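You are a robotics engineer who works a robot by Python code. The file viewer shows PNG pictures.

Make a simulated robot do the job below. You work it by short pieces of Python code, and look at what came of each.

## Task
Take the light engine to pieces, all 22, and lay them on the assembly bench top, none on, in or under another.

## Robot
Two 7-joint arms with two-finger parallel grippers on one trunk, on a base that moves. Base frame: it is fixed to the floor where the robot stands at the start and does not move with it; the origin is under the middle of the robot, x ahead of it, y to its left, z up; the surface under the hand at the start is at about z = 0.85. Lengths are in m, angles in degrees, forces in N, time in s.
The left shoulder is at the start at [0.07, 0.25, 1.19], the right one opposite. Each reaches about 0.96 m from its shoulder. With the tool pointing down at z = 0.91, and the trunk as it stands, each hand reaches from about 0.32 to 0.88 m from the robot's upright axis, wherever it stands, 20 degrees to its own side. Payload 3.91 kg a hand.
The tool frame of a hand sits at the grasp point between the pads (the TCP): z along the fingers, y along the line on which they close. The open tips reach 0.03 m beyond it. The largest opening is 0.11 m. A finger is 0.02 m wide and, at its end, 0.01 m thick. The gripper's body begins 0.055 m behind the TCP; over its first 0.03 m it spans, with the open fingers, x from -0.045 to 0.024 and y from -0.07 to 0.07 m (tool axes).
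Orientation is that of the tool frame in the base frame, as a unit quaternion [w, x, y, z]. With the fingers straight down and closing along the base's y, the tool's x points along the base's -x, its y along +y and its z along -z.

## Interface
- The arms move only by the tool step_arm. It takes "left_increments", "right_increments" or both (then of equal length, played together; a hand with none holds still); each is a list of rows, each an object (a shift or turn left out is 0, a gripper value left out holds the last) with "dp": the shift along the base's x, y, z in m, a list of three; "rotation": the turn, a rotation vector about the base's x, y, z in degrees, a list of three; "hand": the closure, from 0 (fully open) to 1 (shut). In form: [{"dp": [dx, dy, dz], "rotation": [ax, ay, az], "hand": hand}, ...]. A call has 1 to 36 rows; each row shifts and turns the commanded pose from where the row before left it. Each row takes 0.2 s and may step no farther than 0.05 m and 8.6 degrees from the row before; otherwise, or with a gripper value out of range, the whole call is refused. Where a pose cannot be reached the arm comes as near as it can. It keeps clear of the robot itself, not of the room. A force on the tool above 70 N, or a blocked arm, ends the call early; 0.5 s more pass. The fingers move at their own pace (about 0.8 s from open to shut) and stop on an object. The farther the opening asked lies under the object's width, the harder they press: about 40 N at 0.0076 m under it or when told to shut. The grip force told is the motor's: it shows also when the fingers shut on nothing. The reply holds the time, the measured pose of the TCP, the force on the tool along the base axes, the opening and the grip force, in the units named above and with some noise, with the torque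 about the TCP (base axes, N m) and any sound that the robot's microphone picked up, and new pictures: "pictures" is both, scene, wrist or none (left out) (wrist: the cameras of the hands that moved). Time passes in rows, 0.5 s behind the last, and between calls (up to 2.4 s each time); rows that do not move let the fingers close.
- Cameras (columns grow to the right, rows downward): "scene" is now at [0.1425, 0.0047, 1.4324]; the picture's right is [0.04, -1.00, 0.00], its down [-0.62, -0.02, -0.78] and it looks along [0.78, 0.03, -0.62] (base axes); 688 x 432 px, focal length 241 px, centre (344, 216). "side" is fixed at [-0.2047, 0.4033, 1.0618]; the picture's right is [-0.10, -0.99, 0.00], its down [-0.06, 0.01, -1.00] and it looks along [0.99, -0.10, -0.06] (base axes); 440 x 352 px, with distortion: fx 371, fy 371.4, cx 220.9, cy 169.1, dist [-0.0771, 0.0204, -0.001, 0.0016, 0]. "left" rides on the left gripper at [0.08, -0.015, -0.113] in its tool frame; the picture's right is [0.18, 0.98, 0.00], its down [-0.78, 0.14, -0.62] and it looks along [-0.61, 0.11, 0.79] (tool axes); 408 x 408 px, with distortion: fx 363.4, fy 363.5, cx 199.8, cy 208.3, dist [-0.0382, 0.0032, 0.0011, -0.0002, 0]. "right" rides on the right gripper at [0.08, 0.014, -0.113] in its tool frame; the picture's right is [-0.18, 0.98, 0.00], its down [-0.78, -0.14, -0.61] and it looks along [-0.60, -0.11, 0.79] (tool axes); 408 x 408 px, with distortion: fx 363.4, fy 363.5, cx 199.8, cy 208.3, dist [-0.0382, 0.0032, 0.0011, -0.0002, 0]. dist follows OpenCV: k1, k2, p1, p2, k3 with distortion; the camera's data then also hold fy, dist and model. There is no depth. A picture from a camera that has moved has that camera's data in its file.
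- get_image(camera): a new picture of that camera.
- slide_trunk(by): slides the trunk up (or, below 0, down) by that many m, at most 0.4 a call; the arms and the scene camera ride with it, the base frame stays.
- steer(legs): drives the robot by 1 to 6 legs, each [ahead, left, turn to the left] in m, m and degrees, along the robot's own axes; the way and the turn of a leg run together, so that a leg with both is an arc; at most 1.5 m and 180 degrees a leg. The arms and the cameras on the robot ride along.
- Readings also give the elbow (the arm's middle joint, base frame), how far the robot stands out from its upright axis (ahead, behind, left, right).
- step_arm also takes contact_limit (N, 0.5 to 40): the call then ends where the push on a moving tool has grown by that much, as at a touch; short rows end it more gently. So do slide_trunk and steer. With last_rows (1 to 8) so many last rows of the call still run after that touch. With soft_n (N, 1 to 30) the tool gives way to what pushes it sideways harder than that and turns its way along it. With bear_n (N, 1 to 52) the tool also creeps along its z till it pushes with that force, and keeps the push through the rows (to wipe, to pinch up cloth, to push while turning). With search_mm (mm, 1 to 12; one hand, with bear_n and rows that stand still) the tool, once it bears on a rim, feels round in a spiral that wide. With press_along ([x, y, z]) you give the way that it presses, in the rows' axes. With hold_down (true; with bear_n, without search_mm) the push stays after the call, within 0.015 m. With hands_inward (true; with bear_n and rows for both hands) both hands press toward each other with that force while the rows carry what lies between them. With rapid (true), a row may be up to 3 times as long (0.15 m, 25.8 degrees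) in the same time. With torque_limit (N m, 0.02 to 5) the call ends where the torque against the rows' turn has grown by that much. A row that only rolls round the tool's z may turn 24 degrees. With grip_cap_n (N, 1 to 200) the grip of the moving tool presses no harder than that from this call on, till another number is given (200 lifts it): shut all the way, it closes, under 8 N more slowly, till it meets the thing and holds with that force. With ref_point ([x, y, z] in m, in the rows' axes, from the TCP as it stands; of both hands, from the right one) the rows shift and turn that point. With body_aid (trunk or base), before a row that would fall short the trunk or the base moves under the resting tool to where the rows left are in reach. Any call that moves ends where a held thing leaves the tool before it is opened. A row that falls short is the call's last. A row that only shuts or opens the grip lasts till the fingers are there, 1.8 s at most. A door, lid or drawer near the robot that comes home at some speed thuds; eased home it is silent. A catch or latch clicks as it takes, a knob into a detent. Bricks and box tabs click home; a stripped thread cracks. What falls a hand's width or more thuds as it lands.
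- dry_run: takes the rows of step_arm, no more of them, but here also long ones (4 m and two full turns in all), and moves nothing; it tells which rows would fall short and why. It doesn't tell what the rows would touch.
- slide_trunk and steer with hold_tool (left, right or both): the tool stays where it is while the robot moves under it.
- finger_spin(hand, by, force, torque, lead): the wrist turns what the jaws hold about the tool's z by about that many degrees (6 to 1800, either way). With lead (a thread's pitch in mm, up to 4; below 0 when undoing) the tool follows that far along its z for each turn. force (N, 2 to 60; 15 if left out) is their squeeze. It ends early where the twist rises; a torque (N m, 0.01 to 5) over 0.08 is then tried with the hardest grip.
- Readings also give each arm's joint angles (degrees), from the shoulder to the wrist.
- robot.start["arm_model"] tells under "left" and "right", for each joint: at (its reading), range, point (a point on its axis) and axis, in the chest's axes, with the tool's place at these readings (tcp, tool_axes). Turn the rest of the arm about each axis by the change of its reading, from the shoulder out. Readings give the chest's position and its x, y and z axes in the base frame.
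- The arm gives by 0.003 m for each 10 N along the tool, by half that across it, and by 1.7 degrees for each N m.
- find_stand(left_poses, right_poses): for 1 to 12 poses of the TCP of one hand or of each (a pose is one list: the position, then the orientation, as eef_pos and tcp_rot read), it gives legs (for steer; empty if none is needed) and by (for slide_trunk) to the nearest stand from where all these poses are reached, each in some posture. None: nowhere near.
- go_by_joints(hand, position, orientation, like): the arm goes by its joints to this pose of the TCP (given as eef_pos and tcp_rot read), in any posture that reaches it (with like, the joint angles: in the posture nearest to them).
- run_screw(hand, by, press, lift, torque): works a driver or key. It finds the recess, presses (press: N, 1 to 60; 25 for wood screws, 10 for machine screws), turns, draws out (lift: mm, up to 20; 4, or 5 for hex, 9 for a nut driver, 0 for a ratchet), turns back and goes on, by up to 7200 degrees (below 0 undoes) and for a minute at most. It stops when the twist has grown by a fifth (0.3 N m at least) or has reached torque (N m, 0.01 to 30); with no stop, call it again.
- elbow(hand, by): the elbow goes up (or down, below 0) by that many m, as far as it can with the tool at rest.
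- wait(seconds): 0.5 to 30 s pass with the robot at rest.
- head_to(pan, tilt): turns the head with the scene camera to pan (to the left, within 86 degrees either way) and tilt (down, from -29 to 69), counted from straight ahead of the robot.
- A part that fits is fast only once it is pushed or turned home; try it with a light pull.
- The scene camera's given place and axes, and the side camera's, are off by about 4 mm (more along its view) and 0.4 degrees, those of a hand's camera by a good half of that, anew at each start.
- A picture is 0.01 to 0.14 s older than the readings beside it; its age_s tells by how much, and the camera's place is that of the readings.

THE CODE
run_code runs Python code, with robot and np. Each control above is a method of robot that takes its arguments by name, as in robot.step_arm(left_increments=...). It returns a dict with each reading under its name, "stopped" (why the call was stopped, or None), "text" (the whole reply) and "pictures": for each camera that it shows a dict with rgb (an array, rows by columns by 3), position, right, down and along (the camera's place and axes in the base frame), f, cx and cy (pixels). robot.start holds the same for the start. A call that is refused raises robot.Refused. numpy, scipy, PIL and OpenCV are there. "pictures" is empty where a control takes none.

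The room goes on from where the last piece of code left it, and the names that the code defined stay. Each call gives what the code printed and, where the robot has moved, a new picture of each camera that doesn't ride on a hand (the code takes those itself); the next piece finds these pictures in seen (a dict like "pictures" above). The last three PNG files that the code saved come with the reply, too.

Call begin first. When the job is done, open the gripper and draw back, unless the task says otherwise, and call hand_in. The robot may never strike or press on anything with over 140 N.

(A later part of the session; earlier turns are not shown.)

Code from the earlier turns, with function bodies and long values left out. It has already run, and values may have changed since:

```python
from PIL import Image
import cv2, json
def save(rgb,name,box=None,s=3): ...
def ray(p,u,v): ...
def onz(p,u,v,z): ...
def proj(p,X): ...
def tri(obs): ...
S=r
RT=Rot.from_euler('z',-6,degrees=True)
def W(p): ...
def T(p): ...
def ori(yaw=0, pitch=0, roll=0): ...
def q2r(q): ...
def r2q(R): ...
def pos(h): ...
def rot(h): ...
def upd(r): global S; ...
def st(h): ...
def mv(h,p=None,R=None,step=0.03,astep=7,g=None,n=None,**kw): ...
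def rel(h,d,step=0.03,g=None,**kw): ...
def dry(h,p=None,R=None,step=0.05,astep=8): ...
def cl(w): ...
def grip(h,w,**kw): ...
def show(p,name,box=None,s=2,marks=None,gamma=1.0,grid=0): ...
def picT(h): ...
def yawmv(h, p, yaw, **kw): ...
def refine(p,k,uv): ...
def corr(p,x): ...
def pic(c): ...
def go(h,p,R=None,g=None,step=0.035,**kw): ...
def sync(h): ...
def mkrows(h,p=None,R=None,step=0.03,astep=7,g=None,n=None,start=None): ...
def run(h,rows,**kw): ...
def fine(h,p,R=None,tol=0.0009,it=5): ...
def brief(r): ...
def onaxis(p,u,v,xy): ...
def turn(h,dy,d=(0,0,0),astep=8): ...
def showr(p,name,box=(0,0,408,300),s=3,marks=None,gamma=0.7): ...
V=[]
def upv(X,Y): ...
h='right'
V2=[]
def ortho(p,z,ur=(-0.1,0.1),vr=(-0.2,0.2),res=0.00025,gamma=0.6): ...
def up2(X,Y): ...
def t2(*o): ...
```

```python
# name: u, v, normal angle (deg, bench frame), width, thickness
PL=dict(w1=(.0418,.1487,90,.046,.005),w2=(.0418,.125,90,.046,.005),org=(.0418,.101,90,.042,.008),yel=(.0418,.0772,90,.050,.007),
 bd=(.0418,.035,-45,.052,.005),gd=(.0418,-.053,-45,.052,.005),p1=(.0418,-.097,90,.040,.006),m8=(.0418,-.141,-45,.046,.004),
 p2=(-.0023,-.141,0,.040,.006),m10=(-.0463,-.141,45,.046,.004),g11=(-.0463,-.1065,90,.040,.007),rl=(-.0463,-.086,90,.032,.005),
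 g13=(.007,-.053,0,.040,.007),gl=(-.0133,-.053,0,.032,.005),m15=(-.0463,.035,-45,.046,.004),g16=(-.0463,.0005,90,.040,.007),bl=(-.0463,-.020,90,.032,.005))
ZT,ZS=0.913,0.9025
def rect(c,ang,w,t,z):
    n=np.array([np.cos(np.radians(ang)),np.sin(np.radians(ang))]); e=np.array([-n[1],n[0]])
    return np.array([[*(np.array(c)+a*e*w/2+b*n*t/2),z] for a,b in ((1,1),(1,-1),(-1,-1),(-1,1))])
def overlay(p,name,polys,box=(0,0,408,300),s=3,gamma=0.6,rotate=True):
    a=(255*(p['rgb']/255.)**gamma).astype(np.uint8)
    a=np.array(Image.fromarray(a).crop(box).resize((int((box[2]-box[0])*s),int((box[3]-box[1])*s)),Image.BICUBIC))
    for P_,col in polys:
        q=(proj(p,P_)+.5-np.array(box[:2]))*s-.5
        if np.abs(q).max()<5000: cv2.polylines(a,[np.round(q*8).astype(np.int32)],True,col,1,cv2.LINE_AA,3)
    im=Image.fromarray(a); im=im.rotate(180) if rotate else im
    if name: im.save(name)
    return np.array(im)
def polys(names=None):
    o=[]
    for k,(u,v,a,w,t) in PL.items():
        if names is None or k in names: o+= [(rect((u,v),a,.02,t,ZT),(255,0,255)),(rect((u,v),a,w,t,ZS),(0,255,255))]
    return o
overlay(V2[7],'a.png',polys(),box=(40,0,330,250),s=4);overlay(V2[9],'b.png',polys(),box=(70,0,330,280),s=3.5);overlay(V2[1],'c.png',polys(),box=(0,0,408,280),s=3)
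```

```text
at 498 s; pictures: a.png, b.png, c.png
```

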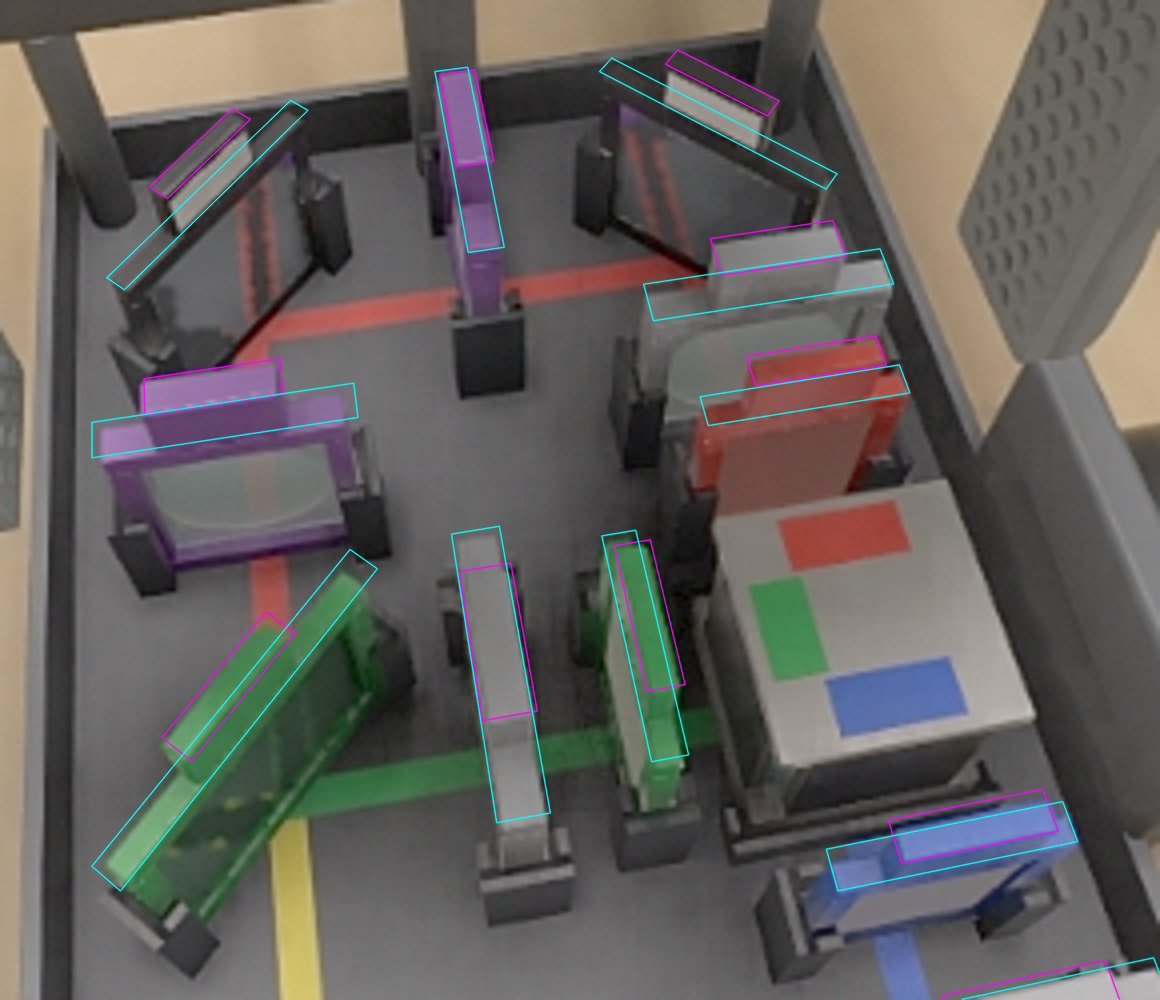

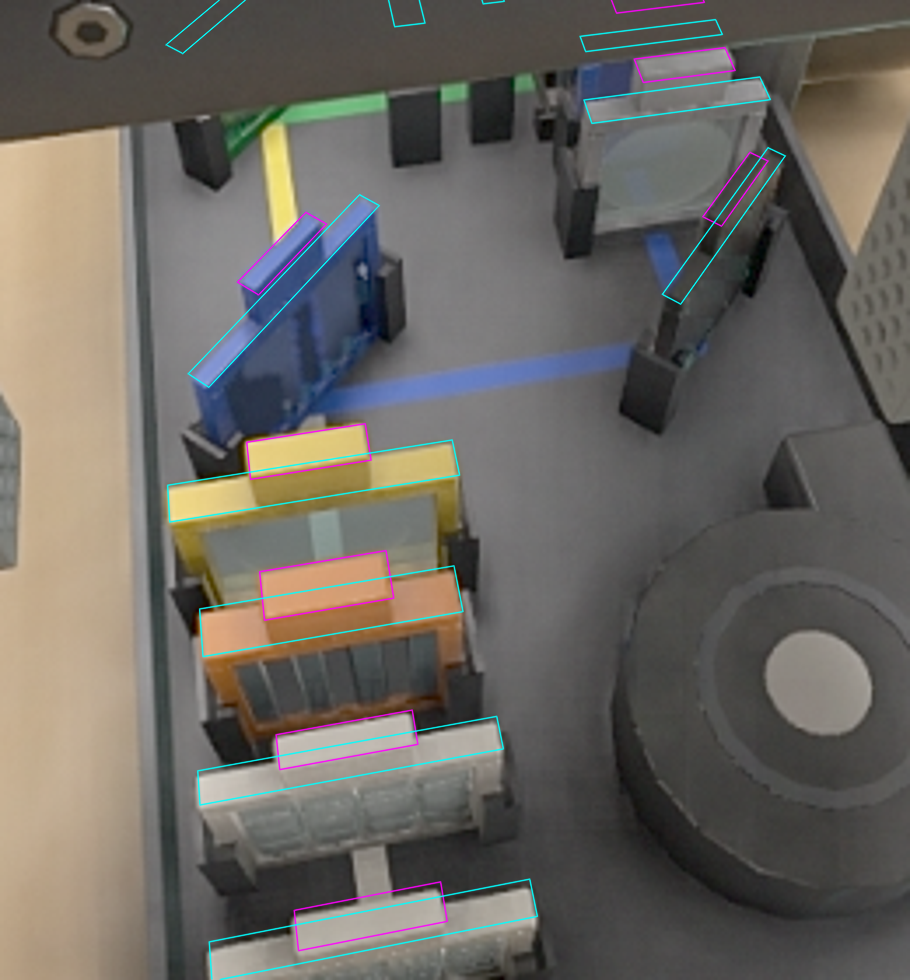

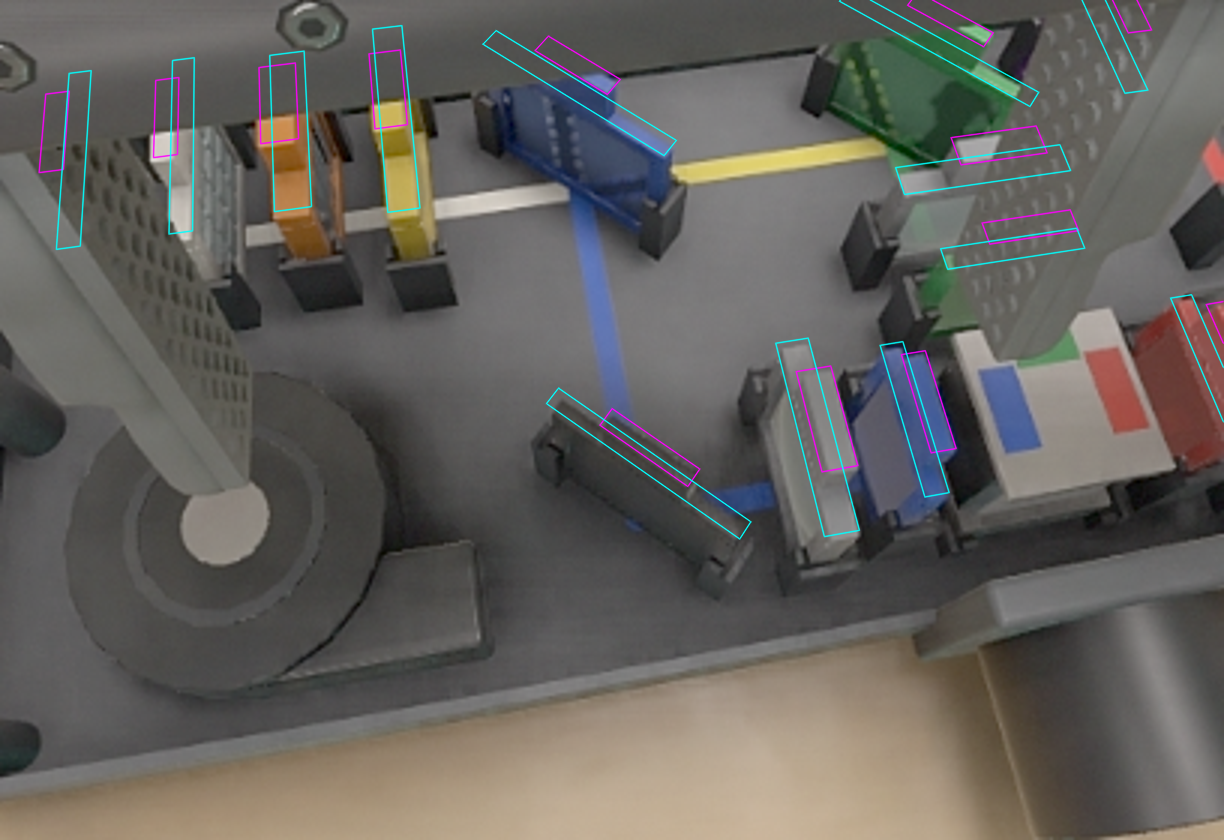

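```python
ZSH=dict(w1=.903,w2=.903,org=.902,yel=.903,bd=.902,gd=.902,p1=.900,m8=.8995,p2=.900,m10=.8995,g11=.900,rl=.898,g13=.900,gl=.898,m15=.8995,g16=.900,bl=.898)
TH=25
def gpose(k,yaw,gap=0.001,cn=0.002,th=TH):
    u,v,a,w,t=PL[k]; n=np.array([-np.cos(np.radians(yaw)),-np.sin(np.radians(yaw)),0])
    assert abs(abs(n[:2]@[np.cos(np.radians(a)),np.sin(np.radians(a))])-1)<1e-3
    R=ori(yaw,-th); ax=(RT.inv()*R).apply([0,0,1]); assert ax@n<=0
    tip=np.array([u,v,ZSH[k]+gap+(t/2-cn)*np.tan(np.radians(th))])+cn*n
    return tip-0.03*ax,R
def fing(h,p=None):
    p0=pos(h); R=RT.inv()*rot(h); w=S[h+'_grip_width']/2
    return [(np.array([p0+R.apply([x,s*y,0.03]) for x,y in ((-.01,w),(.01,w),(.01,w+.01),(-.01,w+.01))]),(255,255,0)) for s in (-1,1)]
def pm(k):
    u,v,a,w,t=PL[k]; return [(rect((u,v),a,.02,t,ZSH[k]+0.011),(255,0,255))]
def ok(h,p,R):
    t=dry(h,p,R)
    if 'every row' not in t: print(t); return False
    return True
h='left'; k='yel'; yaw=90
gp,R=gpose(k,yaw); print(gp)
if ok(h,gp+[0,0,0.08],R):
    go(h,gp+[0,0,0.08],R,g=cl(0.029)); st(h)
    go(h,gp+[0,0,0.018],R,step=0.015); st(h)
    p=pic(h); overlay(p,'a.png',pm(k)+fing(h),box=(100,60,300,260),s=4,gamma=0.7)
```

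```text
[0.0418 0.0625 0.9319]
left pos [0.042  0.0637 1.0119] ypr [ 90.2 -24.8  -0.1] F [0.8 0.6 0. ] M [0.04 0.02 0.03] w 0.0287 g 0.1 q [100, 18, -105, 85, -90, 101, -26]
left pos [0.0413 0.0626 0.9504] ypr [ 89.6 -24.9   0.1] F [-0.3  0.5  0.1] M [ 0.01 -0.02  0.  ] w 0.0287 g 0.0 q [95, 17, -108, 84, -94, 97, -25]
at 507 s; pictures: scene, side, a.png
```

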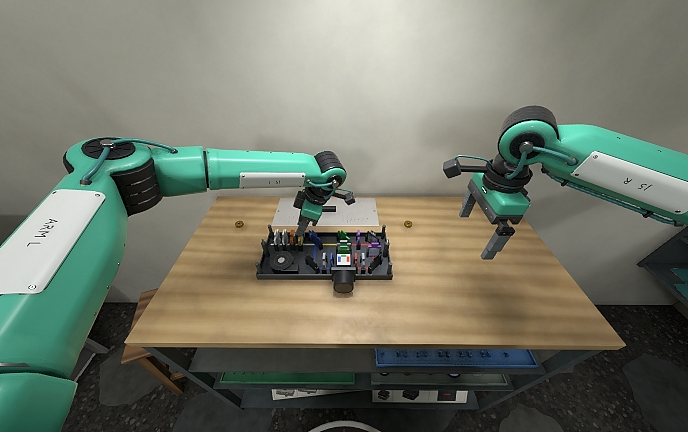

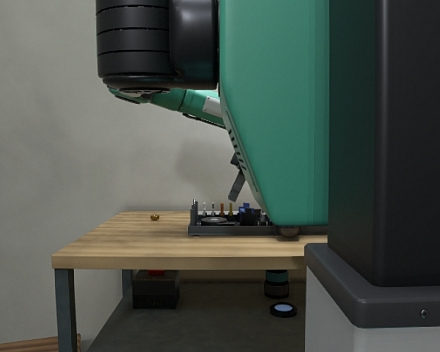

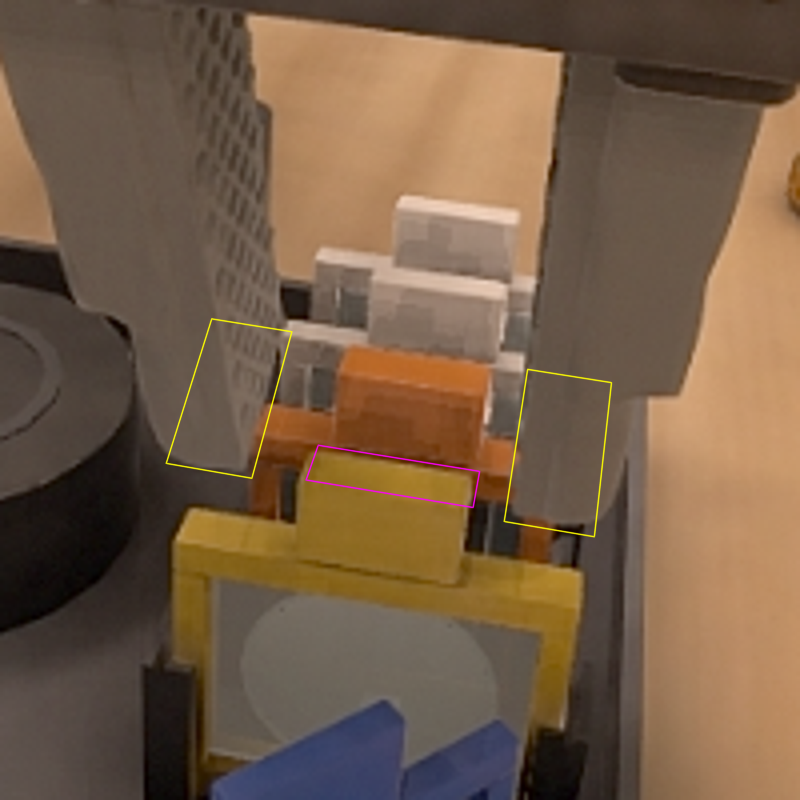

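```python
r=mv(h,gp+[0,0,-0.005],R,step=0.0015,contact_limit=2.5); st(h); print('dz',pos(h)-gp)
p=pic(h); overlay(p,'a.png',pm(k)+fing(h),box=(100,60,300,260),s=3,gamma=0.7)
```

```text
STOPPED: stopped in row 16 (left hand): the force on the tool changed by as much as was asked; the commanded pose now lies on the row's line, as far along as the tool got
left pos [0.0415 0.0626 0.9304] ypr [ 90.1 -25.   -0. ] F [-0.4 -0.6 -0.2] M [-0.03  0.05 -0.01] w 0.0287 g 0.1 q [94, 17, -108, 83, -95, 96, -24]
dz [-0.0003  0.0001 -0.0015]
at 511 s; pictures: scene, side, a.png
```

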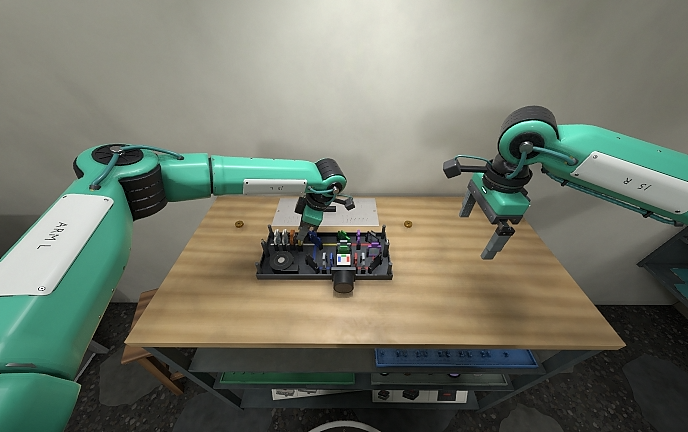

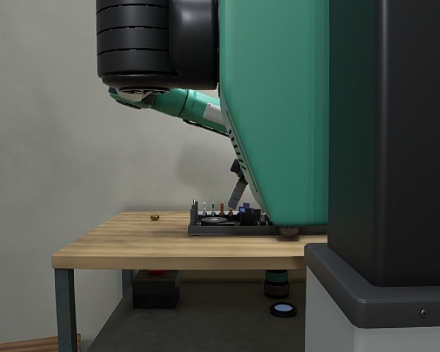

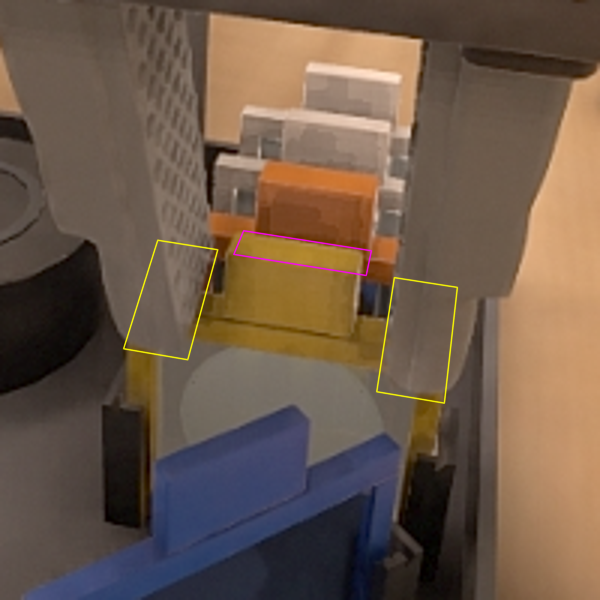

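```python
rel(h,[0,0,0.0012]); grip(h,0.0,grip_cap_n=18); st(h); zg=pos(h)[2]
r=rel(h,[0,0,0.03],step=0.002,contact_limit=8); st(h)
p=pic(h); overlay(p,'a.png',fing(h),box=(100,20,300,260),s=3,gamma=0.7)
```

```text
left pos [0.0423 0.0629 0.9314] ypr [ 90.1 -25.1   0.2] F [-0.4 -0.3  2.5] M [-0.01 -0.04 -0.02] w 0.0191 g 14.9 q [94, 17, -108, 83, -95, 96, -25]
left pos [0.0409 0.0624 0.9613] ypr [ 90.1 -25.1   0.2] F [-0.1  0.1  0.1] M [ 0.02 -0.02  0.01] w 0.0191 g 15.6 q [96, 17, -107, 84, -93, 98, -25]
at 516 s; pictures: scene, side, a.png
```

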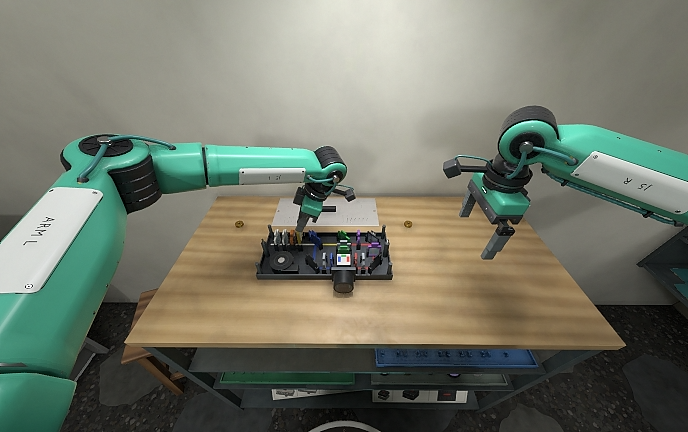

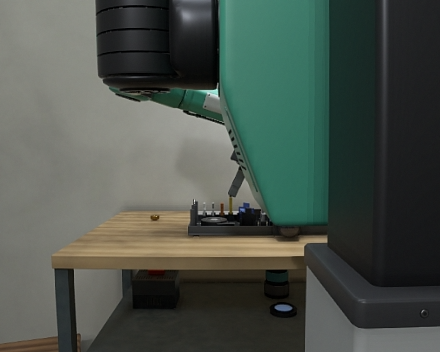

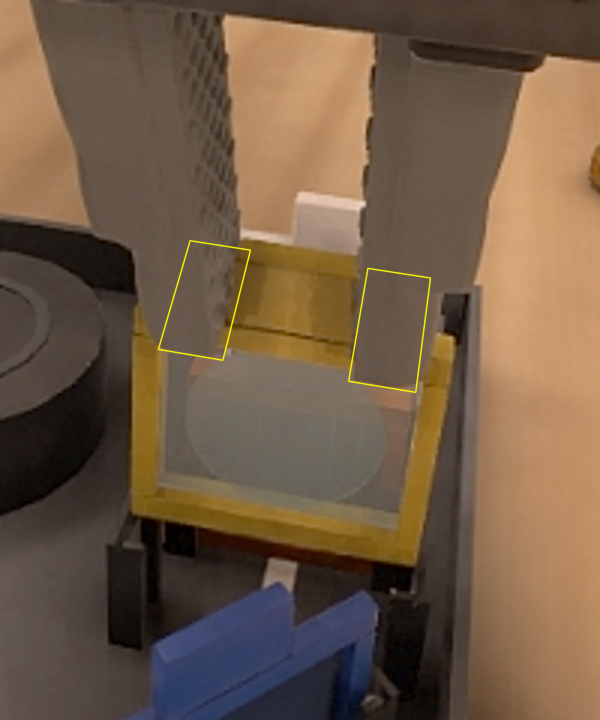

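```python
def lpose(c,yaw,pitch=57,zc=0.852):
    R=ori(yaw,pitch); Rb=RT.inv()*R; d=np.array([-np.cos(np.radians(yaw)),-np.sin(np.radians(yaw)),0])
    corner=np.array([c[0],c[1],zc])-0.022*d
    return corner+Rb.apply([0.01,0,-0.03]),R
rel(h,[0,0,0.08],step=0.02)
lp,RL=lpose((0.04,0.265),90); print(lp)
if ok(h,lp+[0,0,0.13],RL):
    go(h,lp+[0,0,0.13],RL,astep=6); st(h)
    if ok(h,lp,RL):
        go(h,lp+[0,0,0.025],RL,step=0.02); st(h); print(T(S['left_elbow']))
        p=pic(h); overlay(p,'a.png',fing(h),box=(100,20,300,260),s=2,gamma=0.7)
        p=pic('side'); show(p,'b.png',box=(60,130,220,260),s=6)
```

```text
[0.04   0.3067 0.8767]
left pos [0.0405 0.3065 1.0069] ypr [89.7 56.9 -0.2] F [ 0.8 -0.8  0.4] M [ 0.04 -0.04 -0.01] w 0.0191 g 15.2 q [76, 62, -81, 78, -39, 75, -86]
left pos [0.0387 0.3073 0.9009] ypr [90.4 57.  -0.1] F [ 0.   0.5 -0.1] M [0.01 0.01 0.02] w 0.0191 g 15.2 q [66, 59, -81, 72, -39, 71, -96]
[-0.3148  0.5276  1.1045]
at 525 s; pictures: scene, side, a.png, b.png
```

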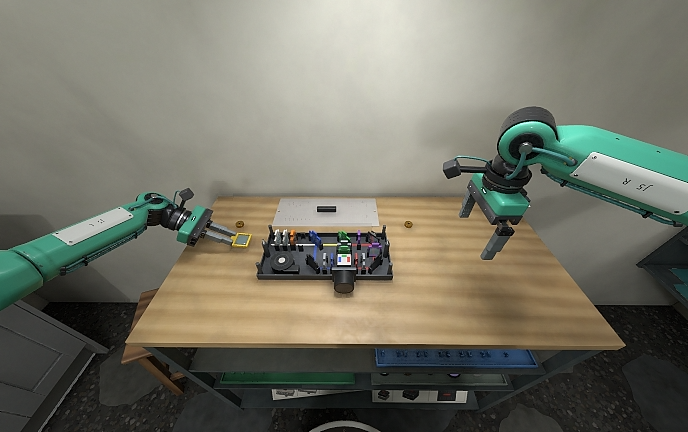

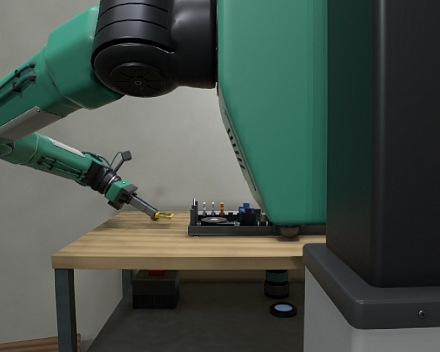

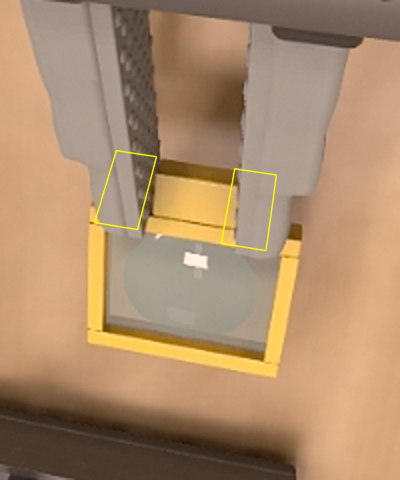

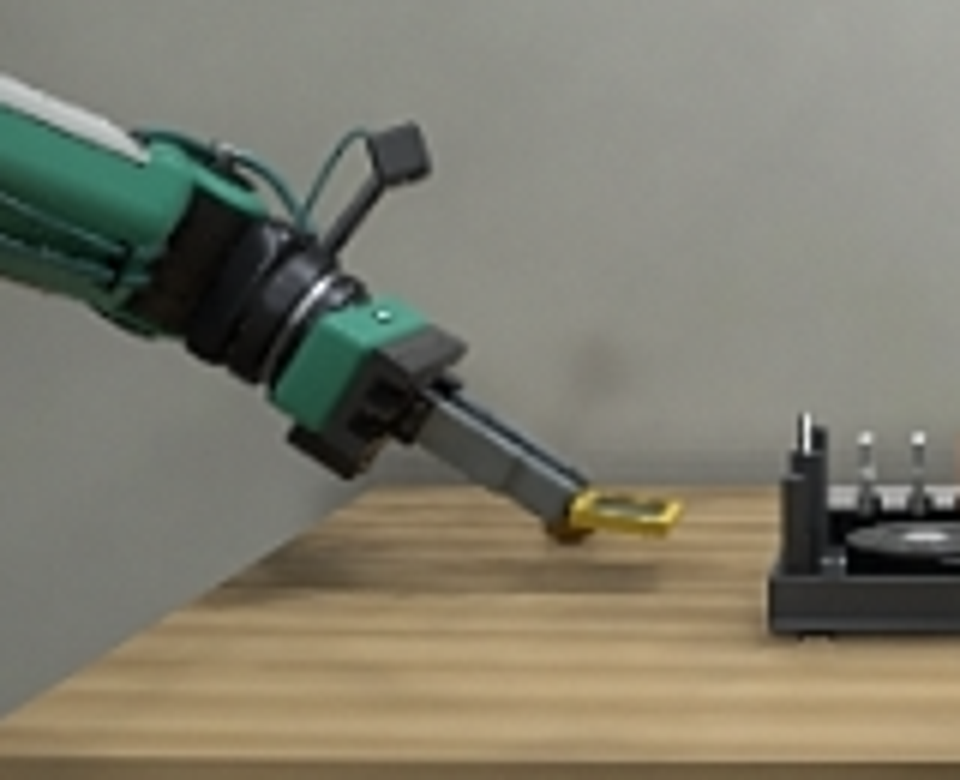

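```python
r=mv(h,lp+[0,0,-0.004],RL,step=0.0015,contact_limit=2); st(h); print('dz',pos(h)-lp)
p=pic('side'); s1=overlay(p,None,[],box=(100,180,200,240),s=5,gamma=1,rotate=False)
rel(h,[0,0,0.0005]); grip(h,0.032); st(h)
ax=(RT.inv()*RL).apply([0,0,1]); rel(h,-0.025*ax,step=0.006); rel(h,[0,0,0.03],step=0.015)
p=pic(h); overlay(p,'a.png',[],box=(100,0,300,200),s=2,gamma=0.7)
p=pic('side'); s2=overlay(p,None,[],box=(100,180,200,240),s=5,gamma=1,rotate=False); Image.fromarray(np.hstack([s1,s2])).save('b.png')
```

```text
STOPPED: stopped in row 20 (left hand): the force on the tool changed by as much as was asked; the commanded pose now lies on the row's line, as far along as the tool got
left pos [0.0392 0.3065 0.8781] ypr [90.1 56.8  0.3] F [ 0.7 -1.7 -0.6] M [ 0.02  0.02 -0.03] w 0.0191 g 15.2 q [65, 57, -82, 70, -38, 71, -98]
dz [-0.0008 -0.0002  0.0014]
left pos [0.0398 0.3064 0.8783] ypr [90.  57.1  0.1] F [-0.3 -0.   0.4] M [-0.    0.01 -0.02] w 0.0322 g 0.0 q [65, 57, -82, 70, -38, 71, -98]
at 533 s; pictures: scene, side, a.png, b.png
```

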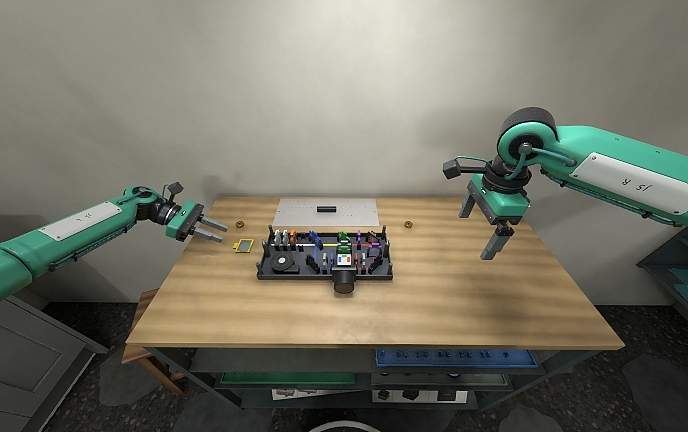

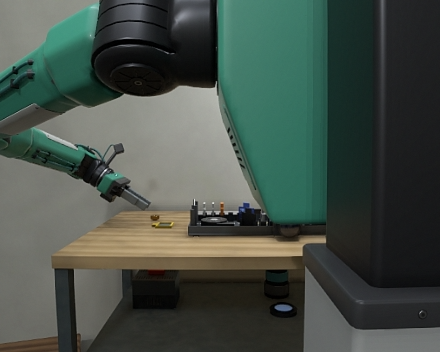

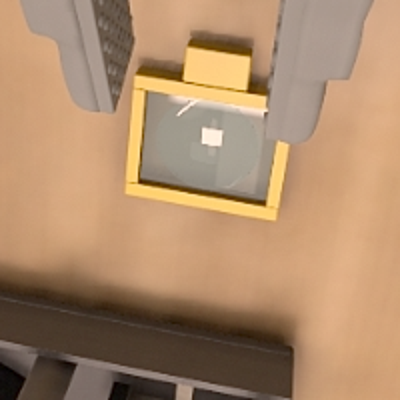

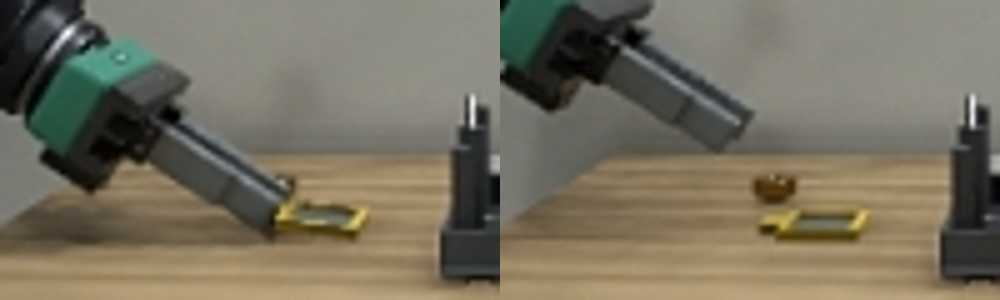

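```python
class Bad(Exception): pass
def need(r,what):
    if r['stopped']: raise Bad(what+': '+r['stopped'])
def safe(h,p,R,**kw):
    if not ok(h,p,R): raise Bad('reach')
    need(go(h,p,R,**kw),'move')
def touch(h,p,R,hi,lim=2.5,over=0.005):
    for i in range(3):
        r=mv(h,p+[0,0,-over],R,step=0.0015,contact_limit=lim); dz=pos(h)[2]-p[2]
        if dz<hi: return dz,bool(r['stopped'])
        if i and abs(dz-last)<0.0012: break
        last=dz
    raise Bad('touched early %.4f'%dz)
_upd=upd
def upd(r):
    global S
    S=r
    if r.get('stopped') and 'as much as was asked' not in r['stopped']: print('STOPPED:',r['stopped'])
    for l in r['text'].split('\n'):
        if any(k in l.lower() for k in ('sound','heard','thud','click','short','micro','crack')): print('>>',l)
    return r
LOG=[]
def snap(h,pl=[],box=(100,20,300,240)): LOG.append(overlay(pic(h),None,pl,box=box,s=1.6,gamma=0.7))
def flush(name='a.png',n=4):
    L=list(LOG); LOG.clear()
    if not L: return
    while len(L)%n: L.append(np.zeros_like(L[0]))
    Image.fromarray(np.vstack([np.hstack(L[i:i+n]) for i in range(0,len(L),n)])).save(name)
def up(h,z=1.02):
    if pos(h)[2]<z-0.005: need(rel(h,[0,0,z-pos(h)[2]],step=0.025),'up')
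def pick(h,k,yaw,th=TH,op=0.029,cn=0.002):
    gp,R=gpose(k,yaw,th=th,cn=cn); up(h)
    safe(h,np.r_[gp[:2],1.02],R,g=cl(op))
    if not ok(h,gp,R): raise Bad('reach')
    need(go(h,gp+[0,0,0.02],R,step=0.015),'down'); snap(h,pm(k))
    dz,hit=touch(h,gp,R,0.0025)
    e=pos(h)-gp; print(k,'touch',hit,(e*1000).round(1),'q',np.round(S[h+'_joint angles']).astype(int).tolist())
    if not hit: raise Bad('no shoulder')
    mv(h,np.r_[gp[:2],pos(h)[2]+0.0014],R)
    grip(h,0.0,grip_cap_n=18); w=S[h+'_grip_width']; print(' width',w,'F',RT.inv().apply(S[h+'_force']).round(1)); snap(h)
    if not 0.0165<w<0.022: raise Bad('width')
    need(rel(h,[0,0,0.032],step=0.002,contact_limit=8),'pull'); snap(h)
    if abs(S[h+'_grip_width']-w)>0.0015: raise Bad('slipped')
    need(rel(h,[0,0,0.075],step=0.02),'lift')
def lay(h,c,yaw=None,pitch=57):
    yaw=(90 if h=='left' else -90) if yaw is None else yaw
    lp,RL=lpose(c,yaw,pitch); w=S[h+'_grip_width']
    safe(h,np.r_[lp[:2],1.02],RL,astep=6)
    if not ok(h,lp,RL): raise Bad('reach')
    need(go(h,lp+[0,0,0.02],RL,step=0.02),'down')
    if abs(S[h+'_grip_width']-w)>0.0015: raise Bad('slipped')
    dz,hit=touch(h,lp,RL,0.005,lim=2.2); print(' lay',hit,round(dz*1000,1),'elbow',T(S[h+'_elbow']).round(2),'q',np.round(S[h+'_joint angles']).astype(int).tolist())
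    rel(h,[0,0,0.0005]); grip(h,0.032)
    ax=(RT.inv()*RL).apply([0,0,1]); rel(h,-0.025*ax,step=0.006); rel(h,[0,0,0.03],step=0.015); snap(h)
try:
    pick('left','org',90); lay('left',(-0.035,0.265))
finally: flush()
```

```text
org touch True [-0.7 -0.3 -0.1] q [96, 19, -111, 85, -94, 94, -26]
 width 0.0192 F [0.1 0.2 3. ]
 lay True 0.2 elbow [-0.37  0.56  1.12] q [67, 68, -88, 86, -35, 63, -98]
at 566 s; pictures: scene, side, a.png
```

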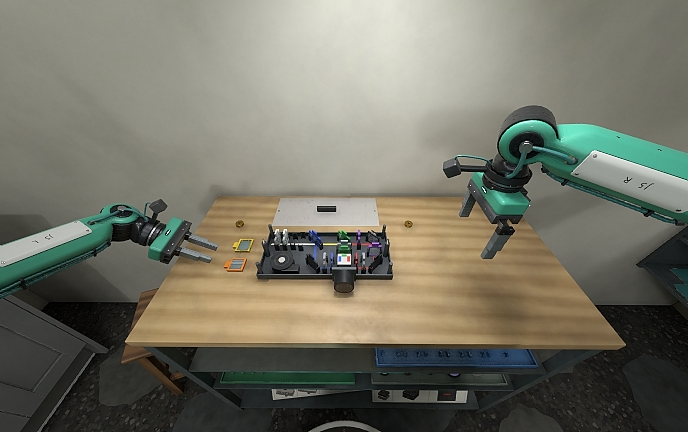

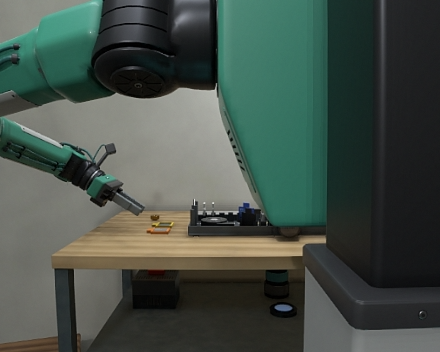

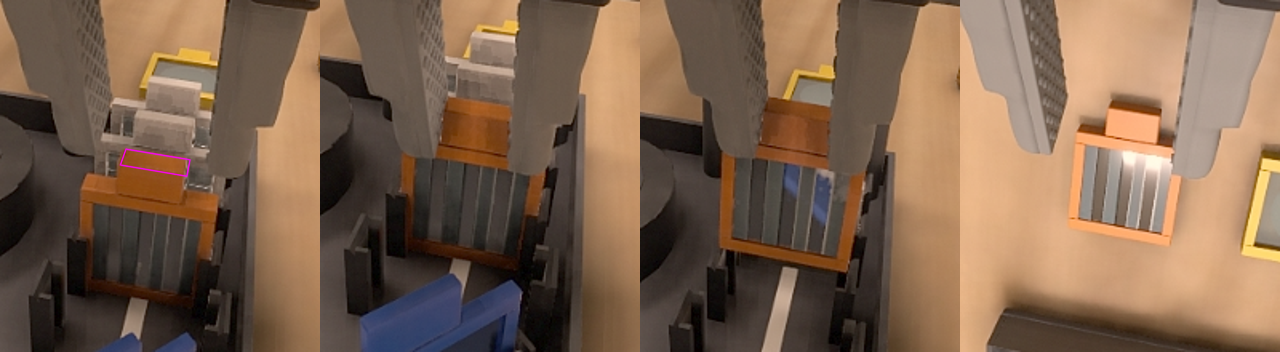

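```python
try:
    pick('left','w2',90); lay('left',(-0.11,0.265))
    pick('left','w1',90); lay('left',(-0.185,0.265))
finally: flush()
```

```text
w2 touch True [ 0.2  0.3 -2.3] q [95, 22, -110, 86, -96, 95, -27]
 width 0.0193 F [-0.2 -0.1  0.2]
 lay True 0.3 elbow [-0.43  0.58  1.14] q [64, 77, -91, 98, -35, 58, -101]
w1 touch True [ 0.9  1.  -2.3] q [93, 26, -108, 88, -98, 95, -28]
 width 0.0191 F [ 0.4 -1.6 -0.2]
 lay True -0.0 elbow [-0.48  0.59  1.17] q [69, 86, -102, 109, -34, 52, -105]
at 638 s; pictures: scene, side, a.png
```

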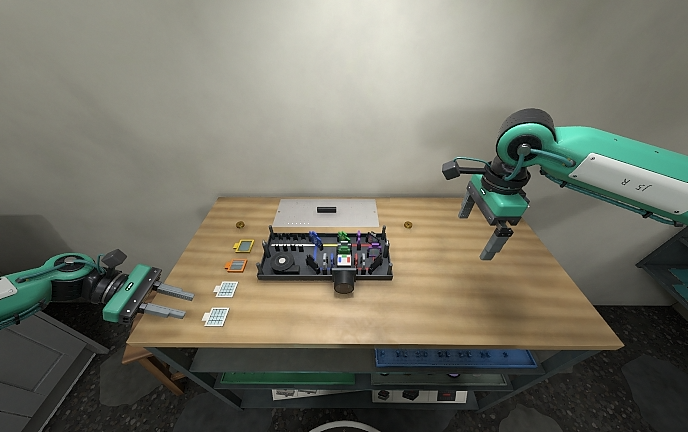

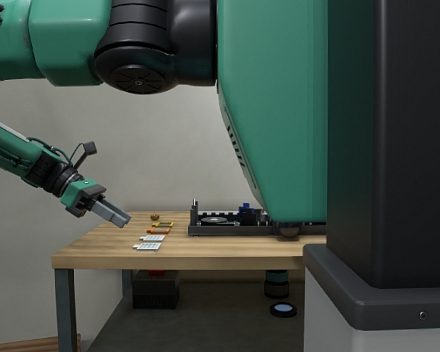

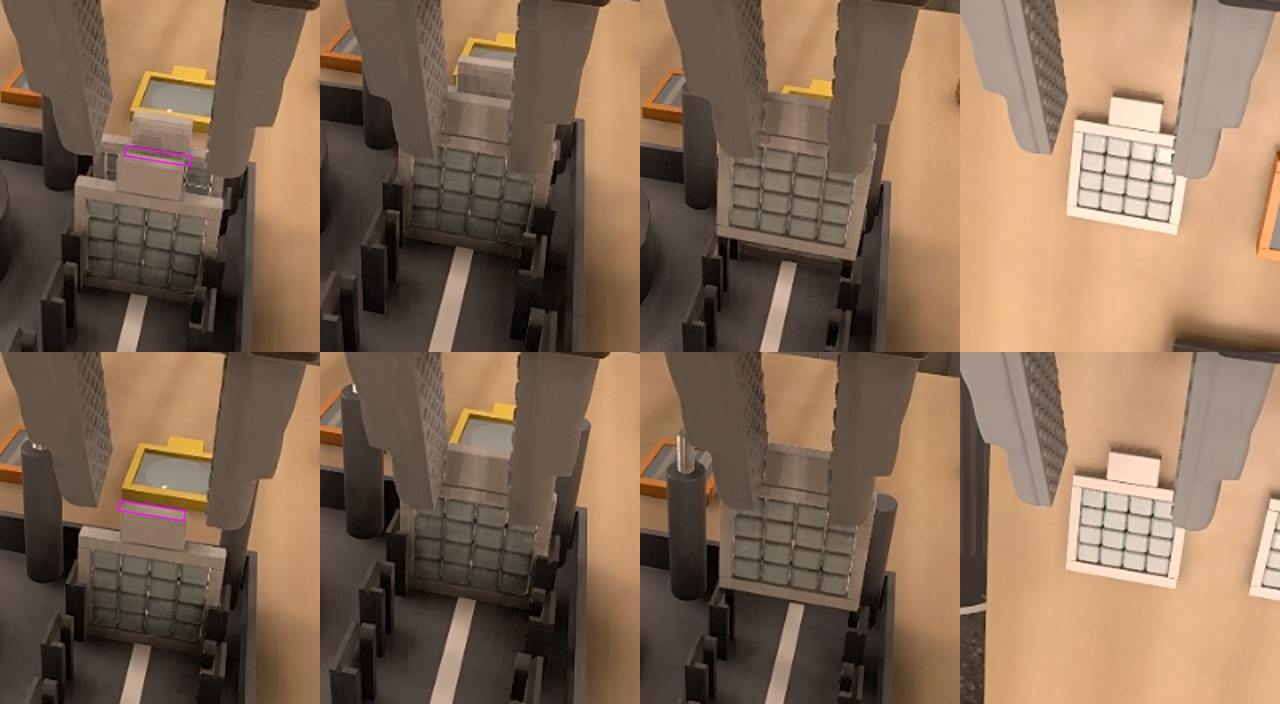

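```python
up('left',1.05); safe('left',[-0.12,0.36,1.12],ori(90))
try:
    pick('right','bd',-45); lay('right',(0.04,-0.27))
finally: flush()
```

```text
bd touch True [-0.4  0.1 -1.4] q [88, -5, -102, 73, -109, 93, -55]
 width 0.0192 F [-2.3 -1.2  0.7]
 lay True -1.9 elbow [-0.3  -0.6   1.03] q [52, 51, -63, 80, -55, 65, -83]
at 677 s; pictures: scene, side, a.png
```

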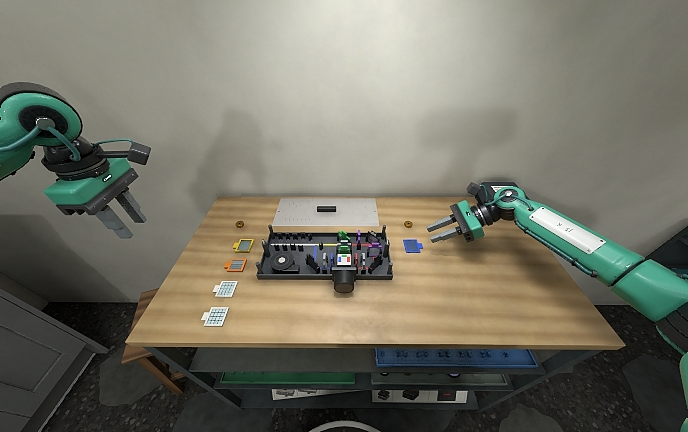

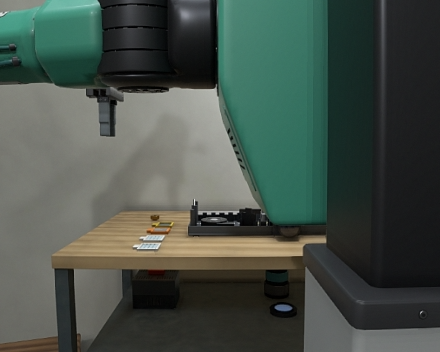

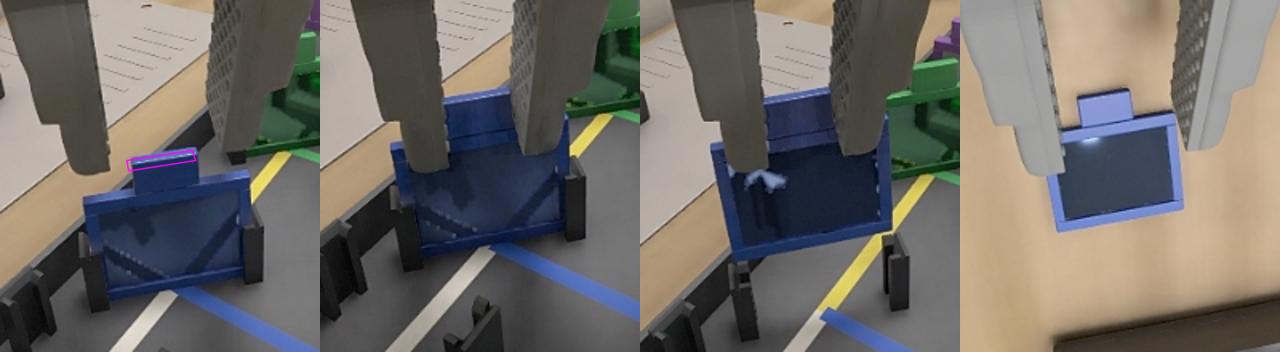

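```python
def lay(h,c,yaw=None,pitch=57):
    yaw=(90 if h=='left' else -90) if yaw is None else yaw
    lp,RL=lpose(c,yaw,pitch); w=S[h+'_grip_width']
    safe(h,np.r_[lp[:2],1.02],RL,astep=6)
    if S[h+'_elbow'][2]<1.17:
        upd(robot.elbow(hand=h,by=1.19-S[h+'_elbow'][2])); sync(h)
    if not ok(h,lp,RL): raise Bad('reach')
    need(go(h,lp+[0,0,0.02],RL,step=0.02),'down')
    if abs(S[h+'_grip_width']-w)>0.0015: raise Bad('slipped')
    dz,hit=touch(h,lp,RL,0.005,lim=2.2); print(' lay',hit,round(dz*1000,1),'elbow',T(S[h+'_elbow']).round(2),'q',np.round(S[h+'_joint angles']).astype(int).tolist())
    rel(h,[0,0,0.0005]); grip(h,0.032)
    ax=(RT.inv()*RL).apply([0,0,1]); rel(h,-0.025*ax,step=0.006); rel(h,[0,0,0.03],step=0.015); snap(h)
try:
    pick('right','m15',-45); lay('right',(-0.035,-0.27))
    pick('right','g16',-90); lay('right',(-0.11,-0.27))
finally: flush()
```

```text
m15 touch True [-0.5 -0.   1.9] q [92, -4, -105, 89, -105, 94, -41]
 width 0.0191 F [-0.4 -0.3  0.1]
 lay True -1.2 elbow [-0.32 -0.65  1.14] q [75, 63, -101, 95, -33, 48, -94]
g16 touch True [0.2 0.1 0.2] q [103, -9, -121, 78, -73, 86, -10]
 width 0.0192 F [0.5 0.6 0.6]
 lay True 1.5 elbow [-0.38 -0.67  1.15] q [73, 71, -103, 108, -37, 43, -93]
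at 750 s; pictures: scene, side, a.png
```

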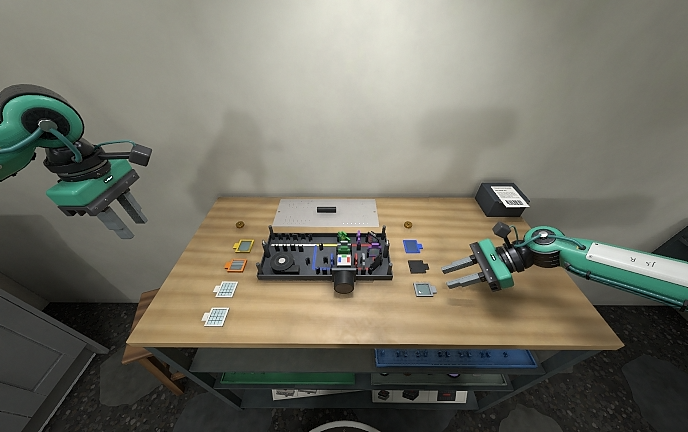

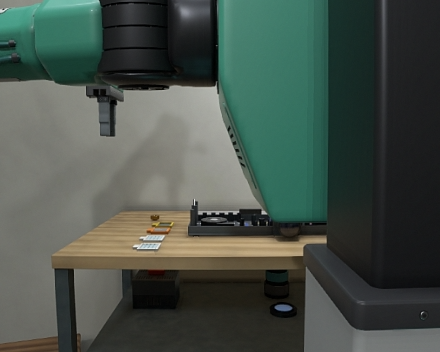

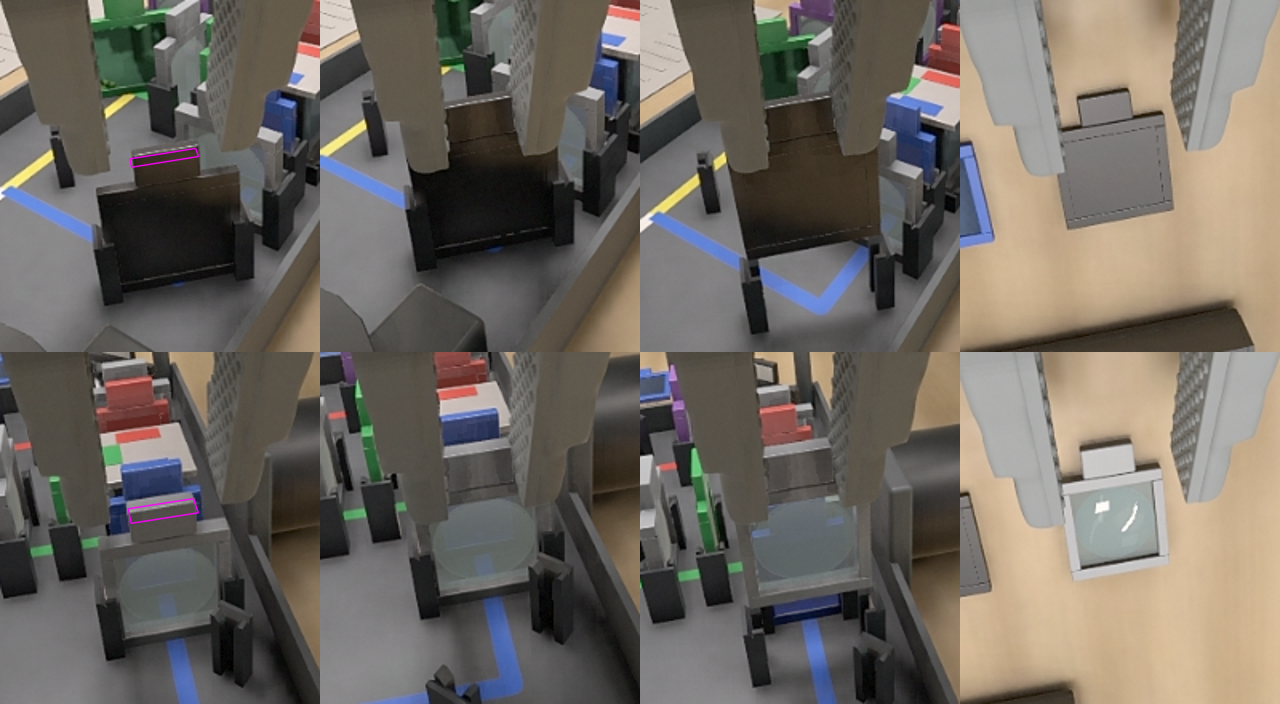

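```python
print('mount BL',t2((3,462,603),(7,958,610)),'BR',t2((3,745,552),(7,835,350)),'FL',t2((3,466,645),(7,985,600)))
for k in ('m8','m10'): ZSH[k]=0.9012
try:
    pick('right','bl',-90,op=0.026); lay('right',(-0.185,-0.27))
    pick('right','p1',-90); lay('right',(0.04,-0.355))
finally: flush()
```

```text
mount BL (array([-80.7, -21.5, 908.7]), [1.0, 1.0]) BR (array([-80.6, -85.1, 904.9]), [0.4, 0.4]) FL (array([-88.6, -21.9, 906.5]), [0.1, 0.1])
Traceback (most recent call last):
  File "code37", line 5, in <module>
    pick('right','bl',-90,op=0.026); lay('right',(-0.185,-0.27))
    ~~~~^^^^^^^^^^^^^^^^^^^^^^^^^^^
  File "code33", line 37, in pick
    dz,hit=touch(h,gp,R,0.0025)
           ~~~~~^^^^^^^^^^^^^^^
  File "code33", line 14, in touch
    raise Bad('touched early %.4f'%dz)
Bad: touched early 0.0028
at 762 s; pictures: scene, side, a.png
```

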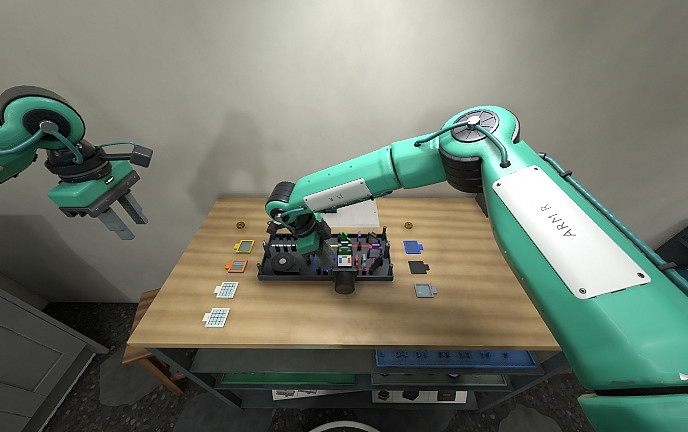

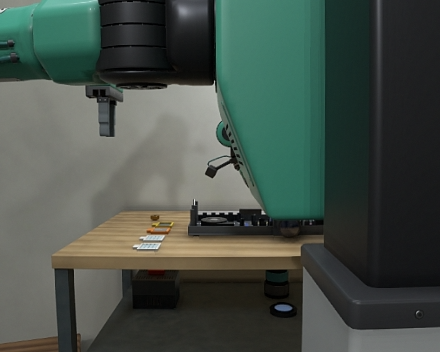

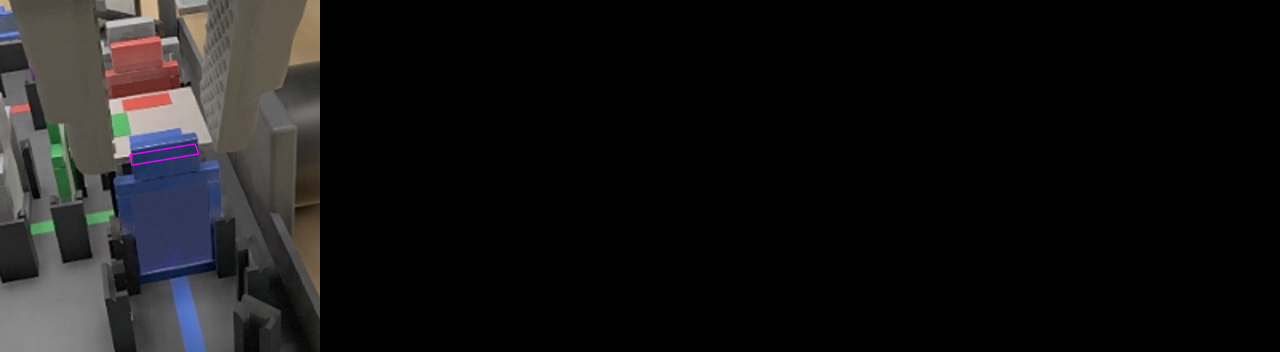

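```python
h='right'; st(h); p=pic(h); ZSH['bl']=0.9015
u,v,a,w,t=PL['bl']
overlay(p,'a.png',pm('bl')+[(rect((u,v),a,w,t,0.9015),(0,255,255))]+fing(h),box=(120,60,300,240),s=5,gamma=0.6)
```

```text
right pos [-0.045  -0.0037  0.9292] ypr [-89.9 -25.   -0.2] F [0.7 0.2 0.1] M [ 0.02 -0.01  0.02] w 0.0262 g 0.1 q [101, -5, -118, 81, -77, 88, -9]
at 762 s; pictures: a.png
```

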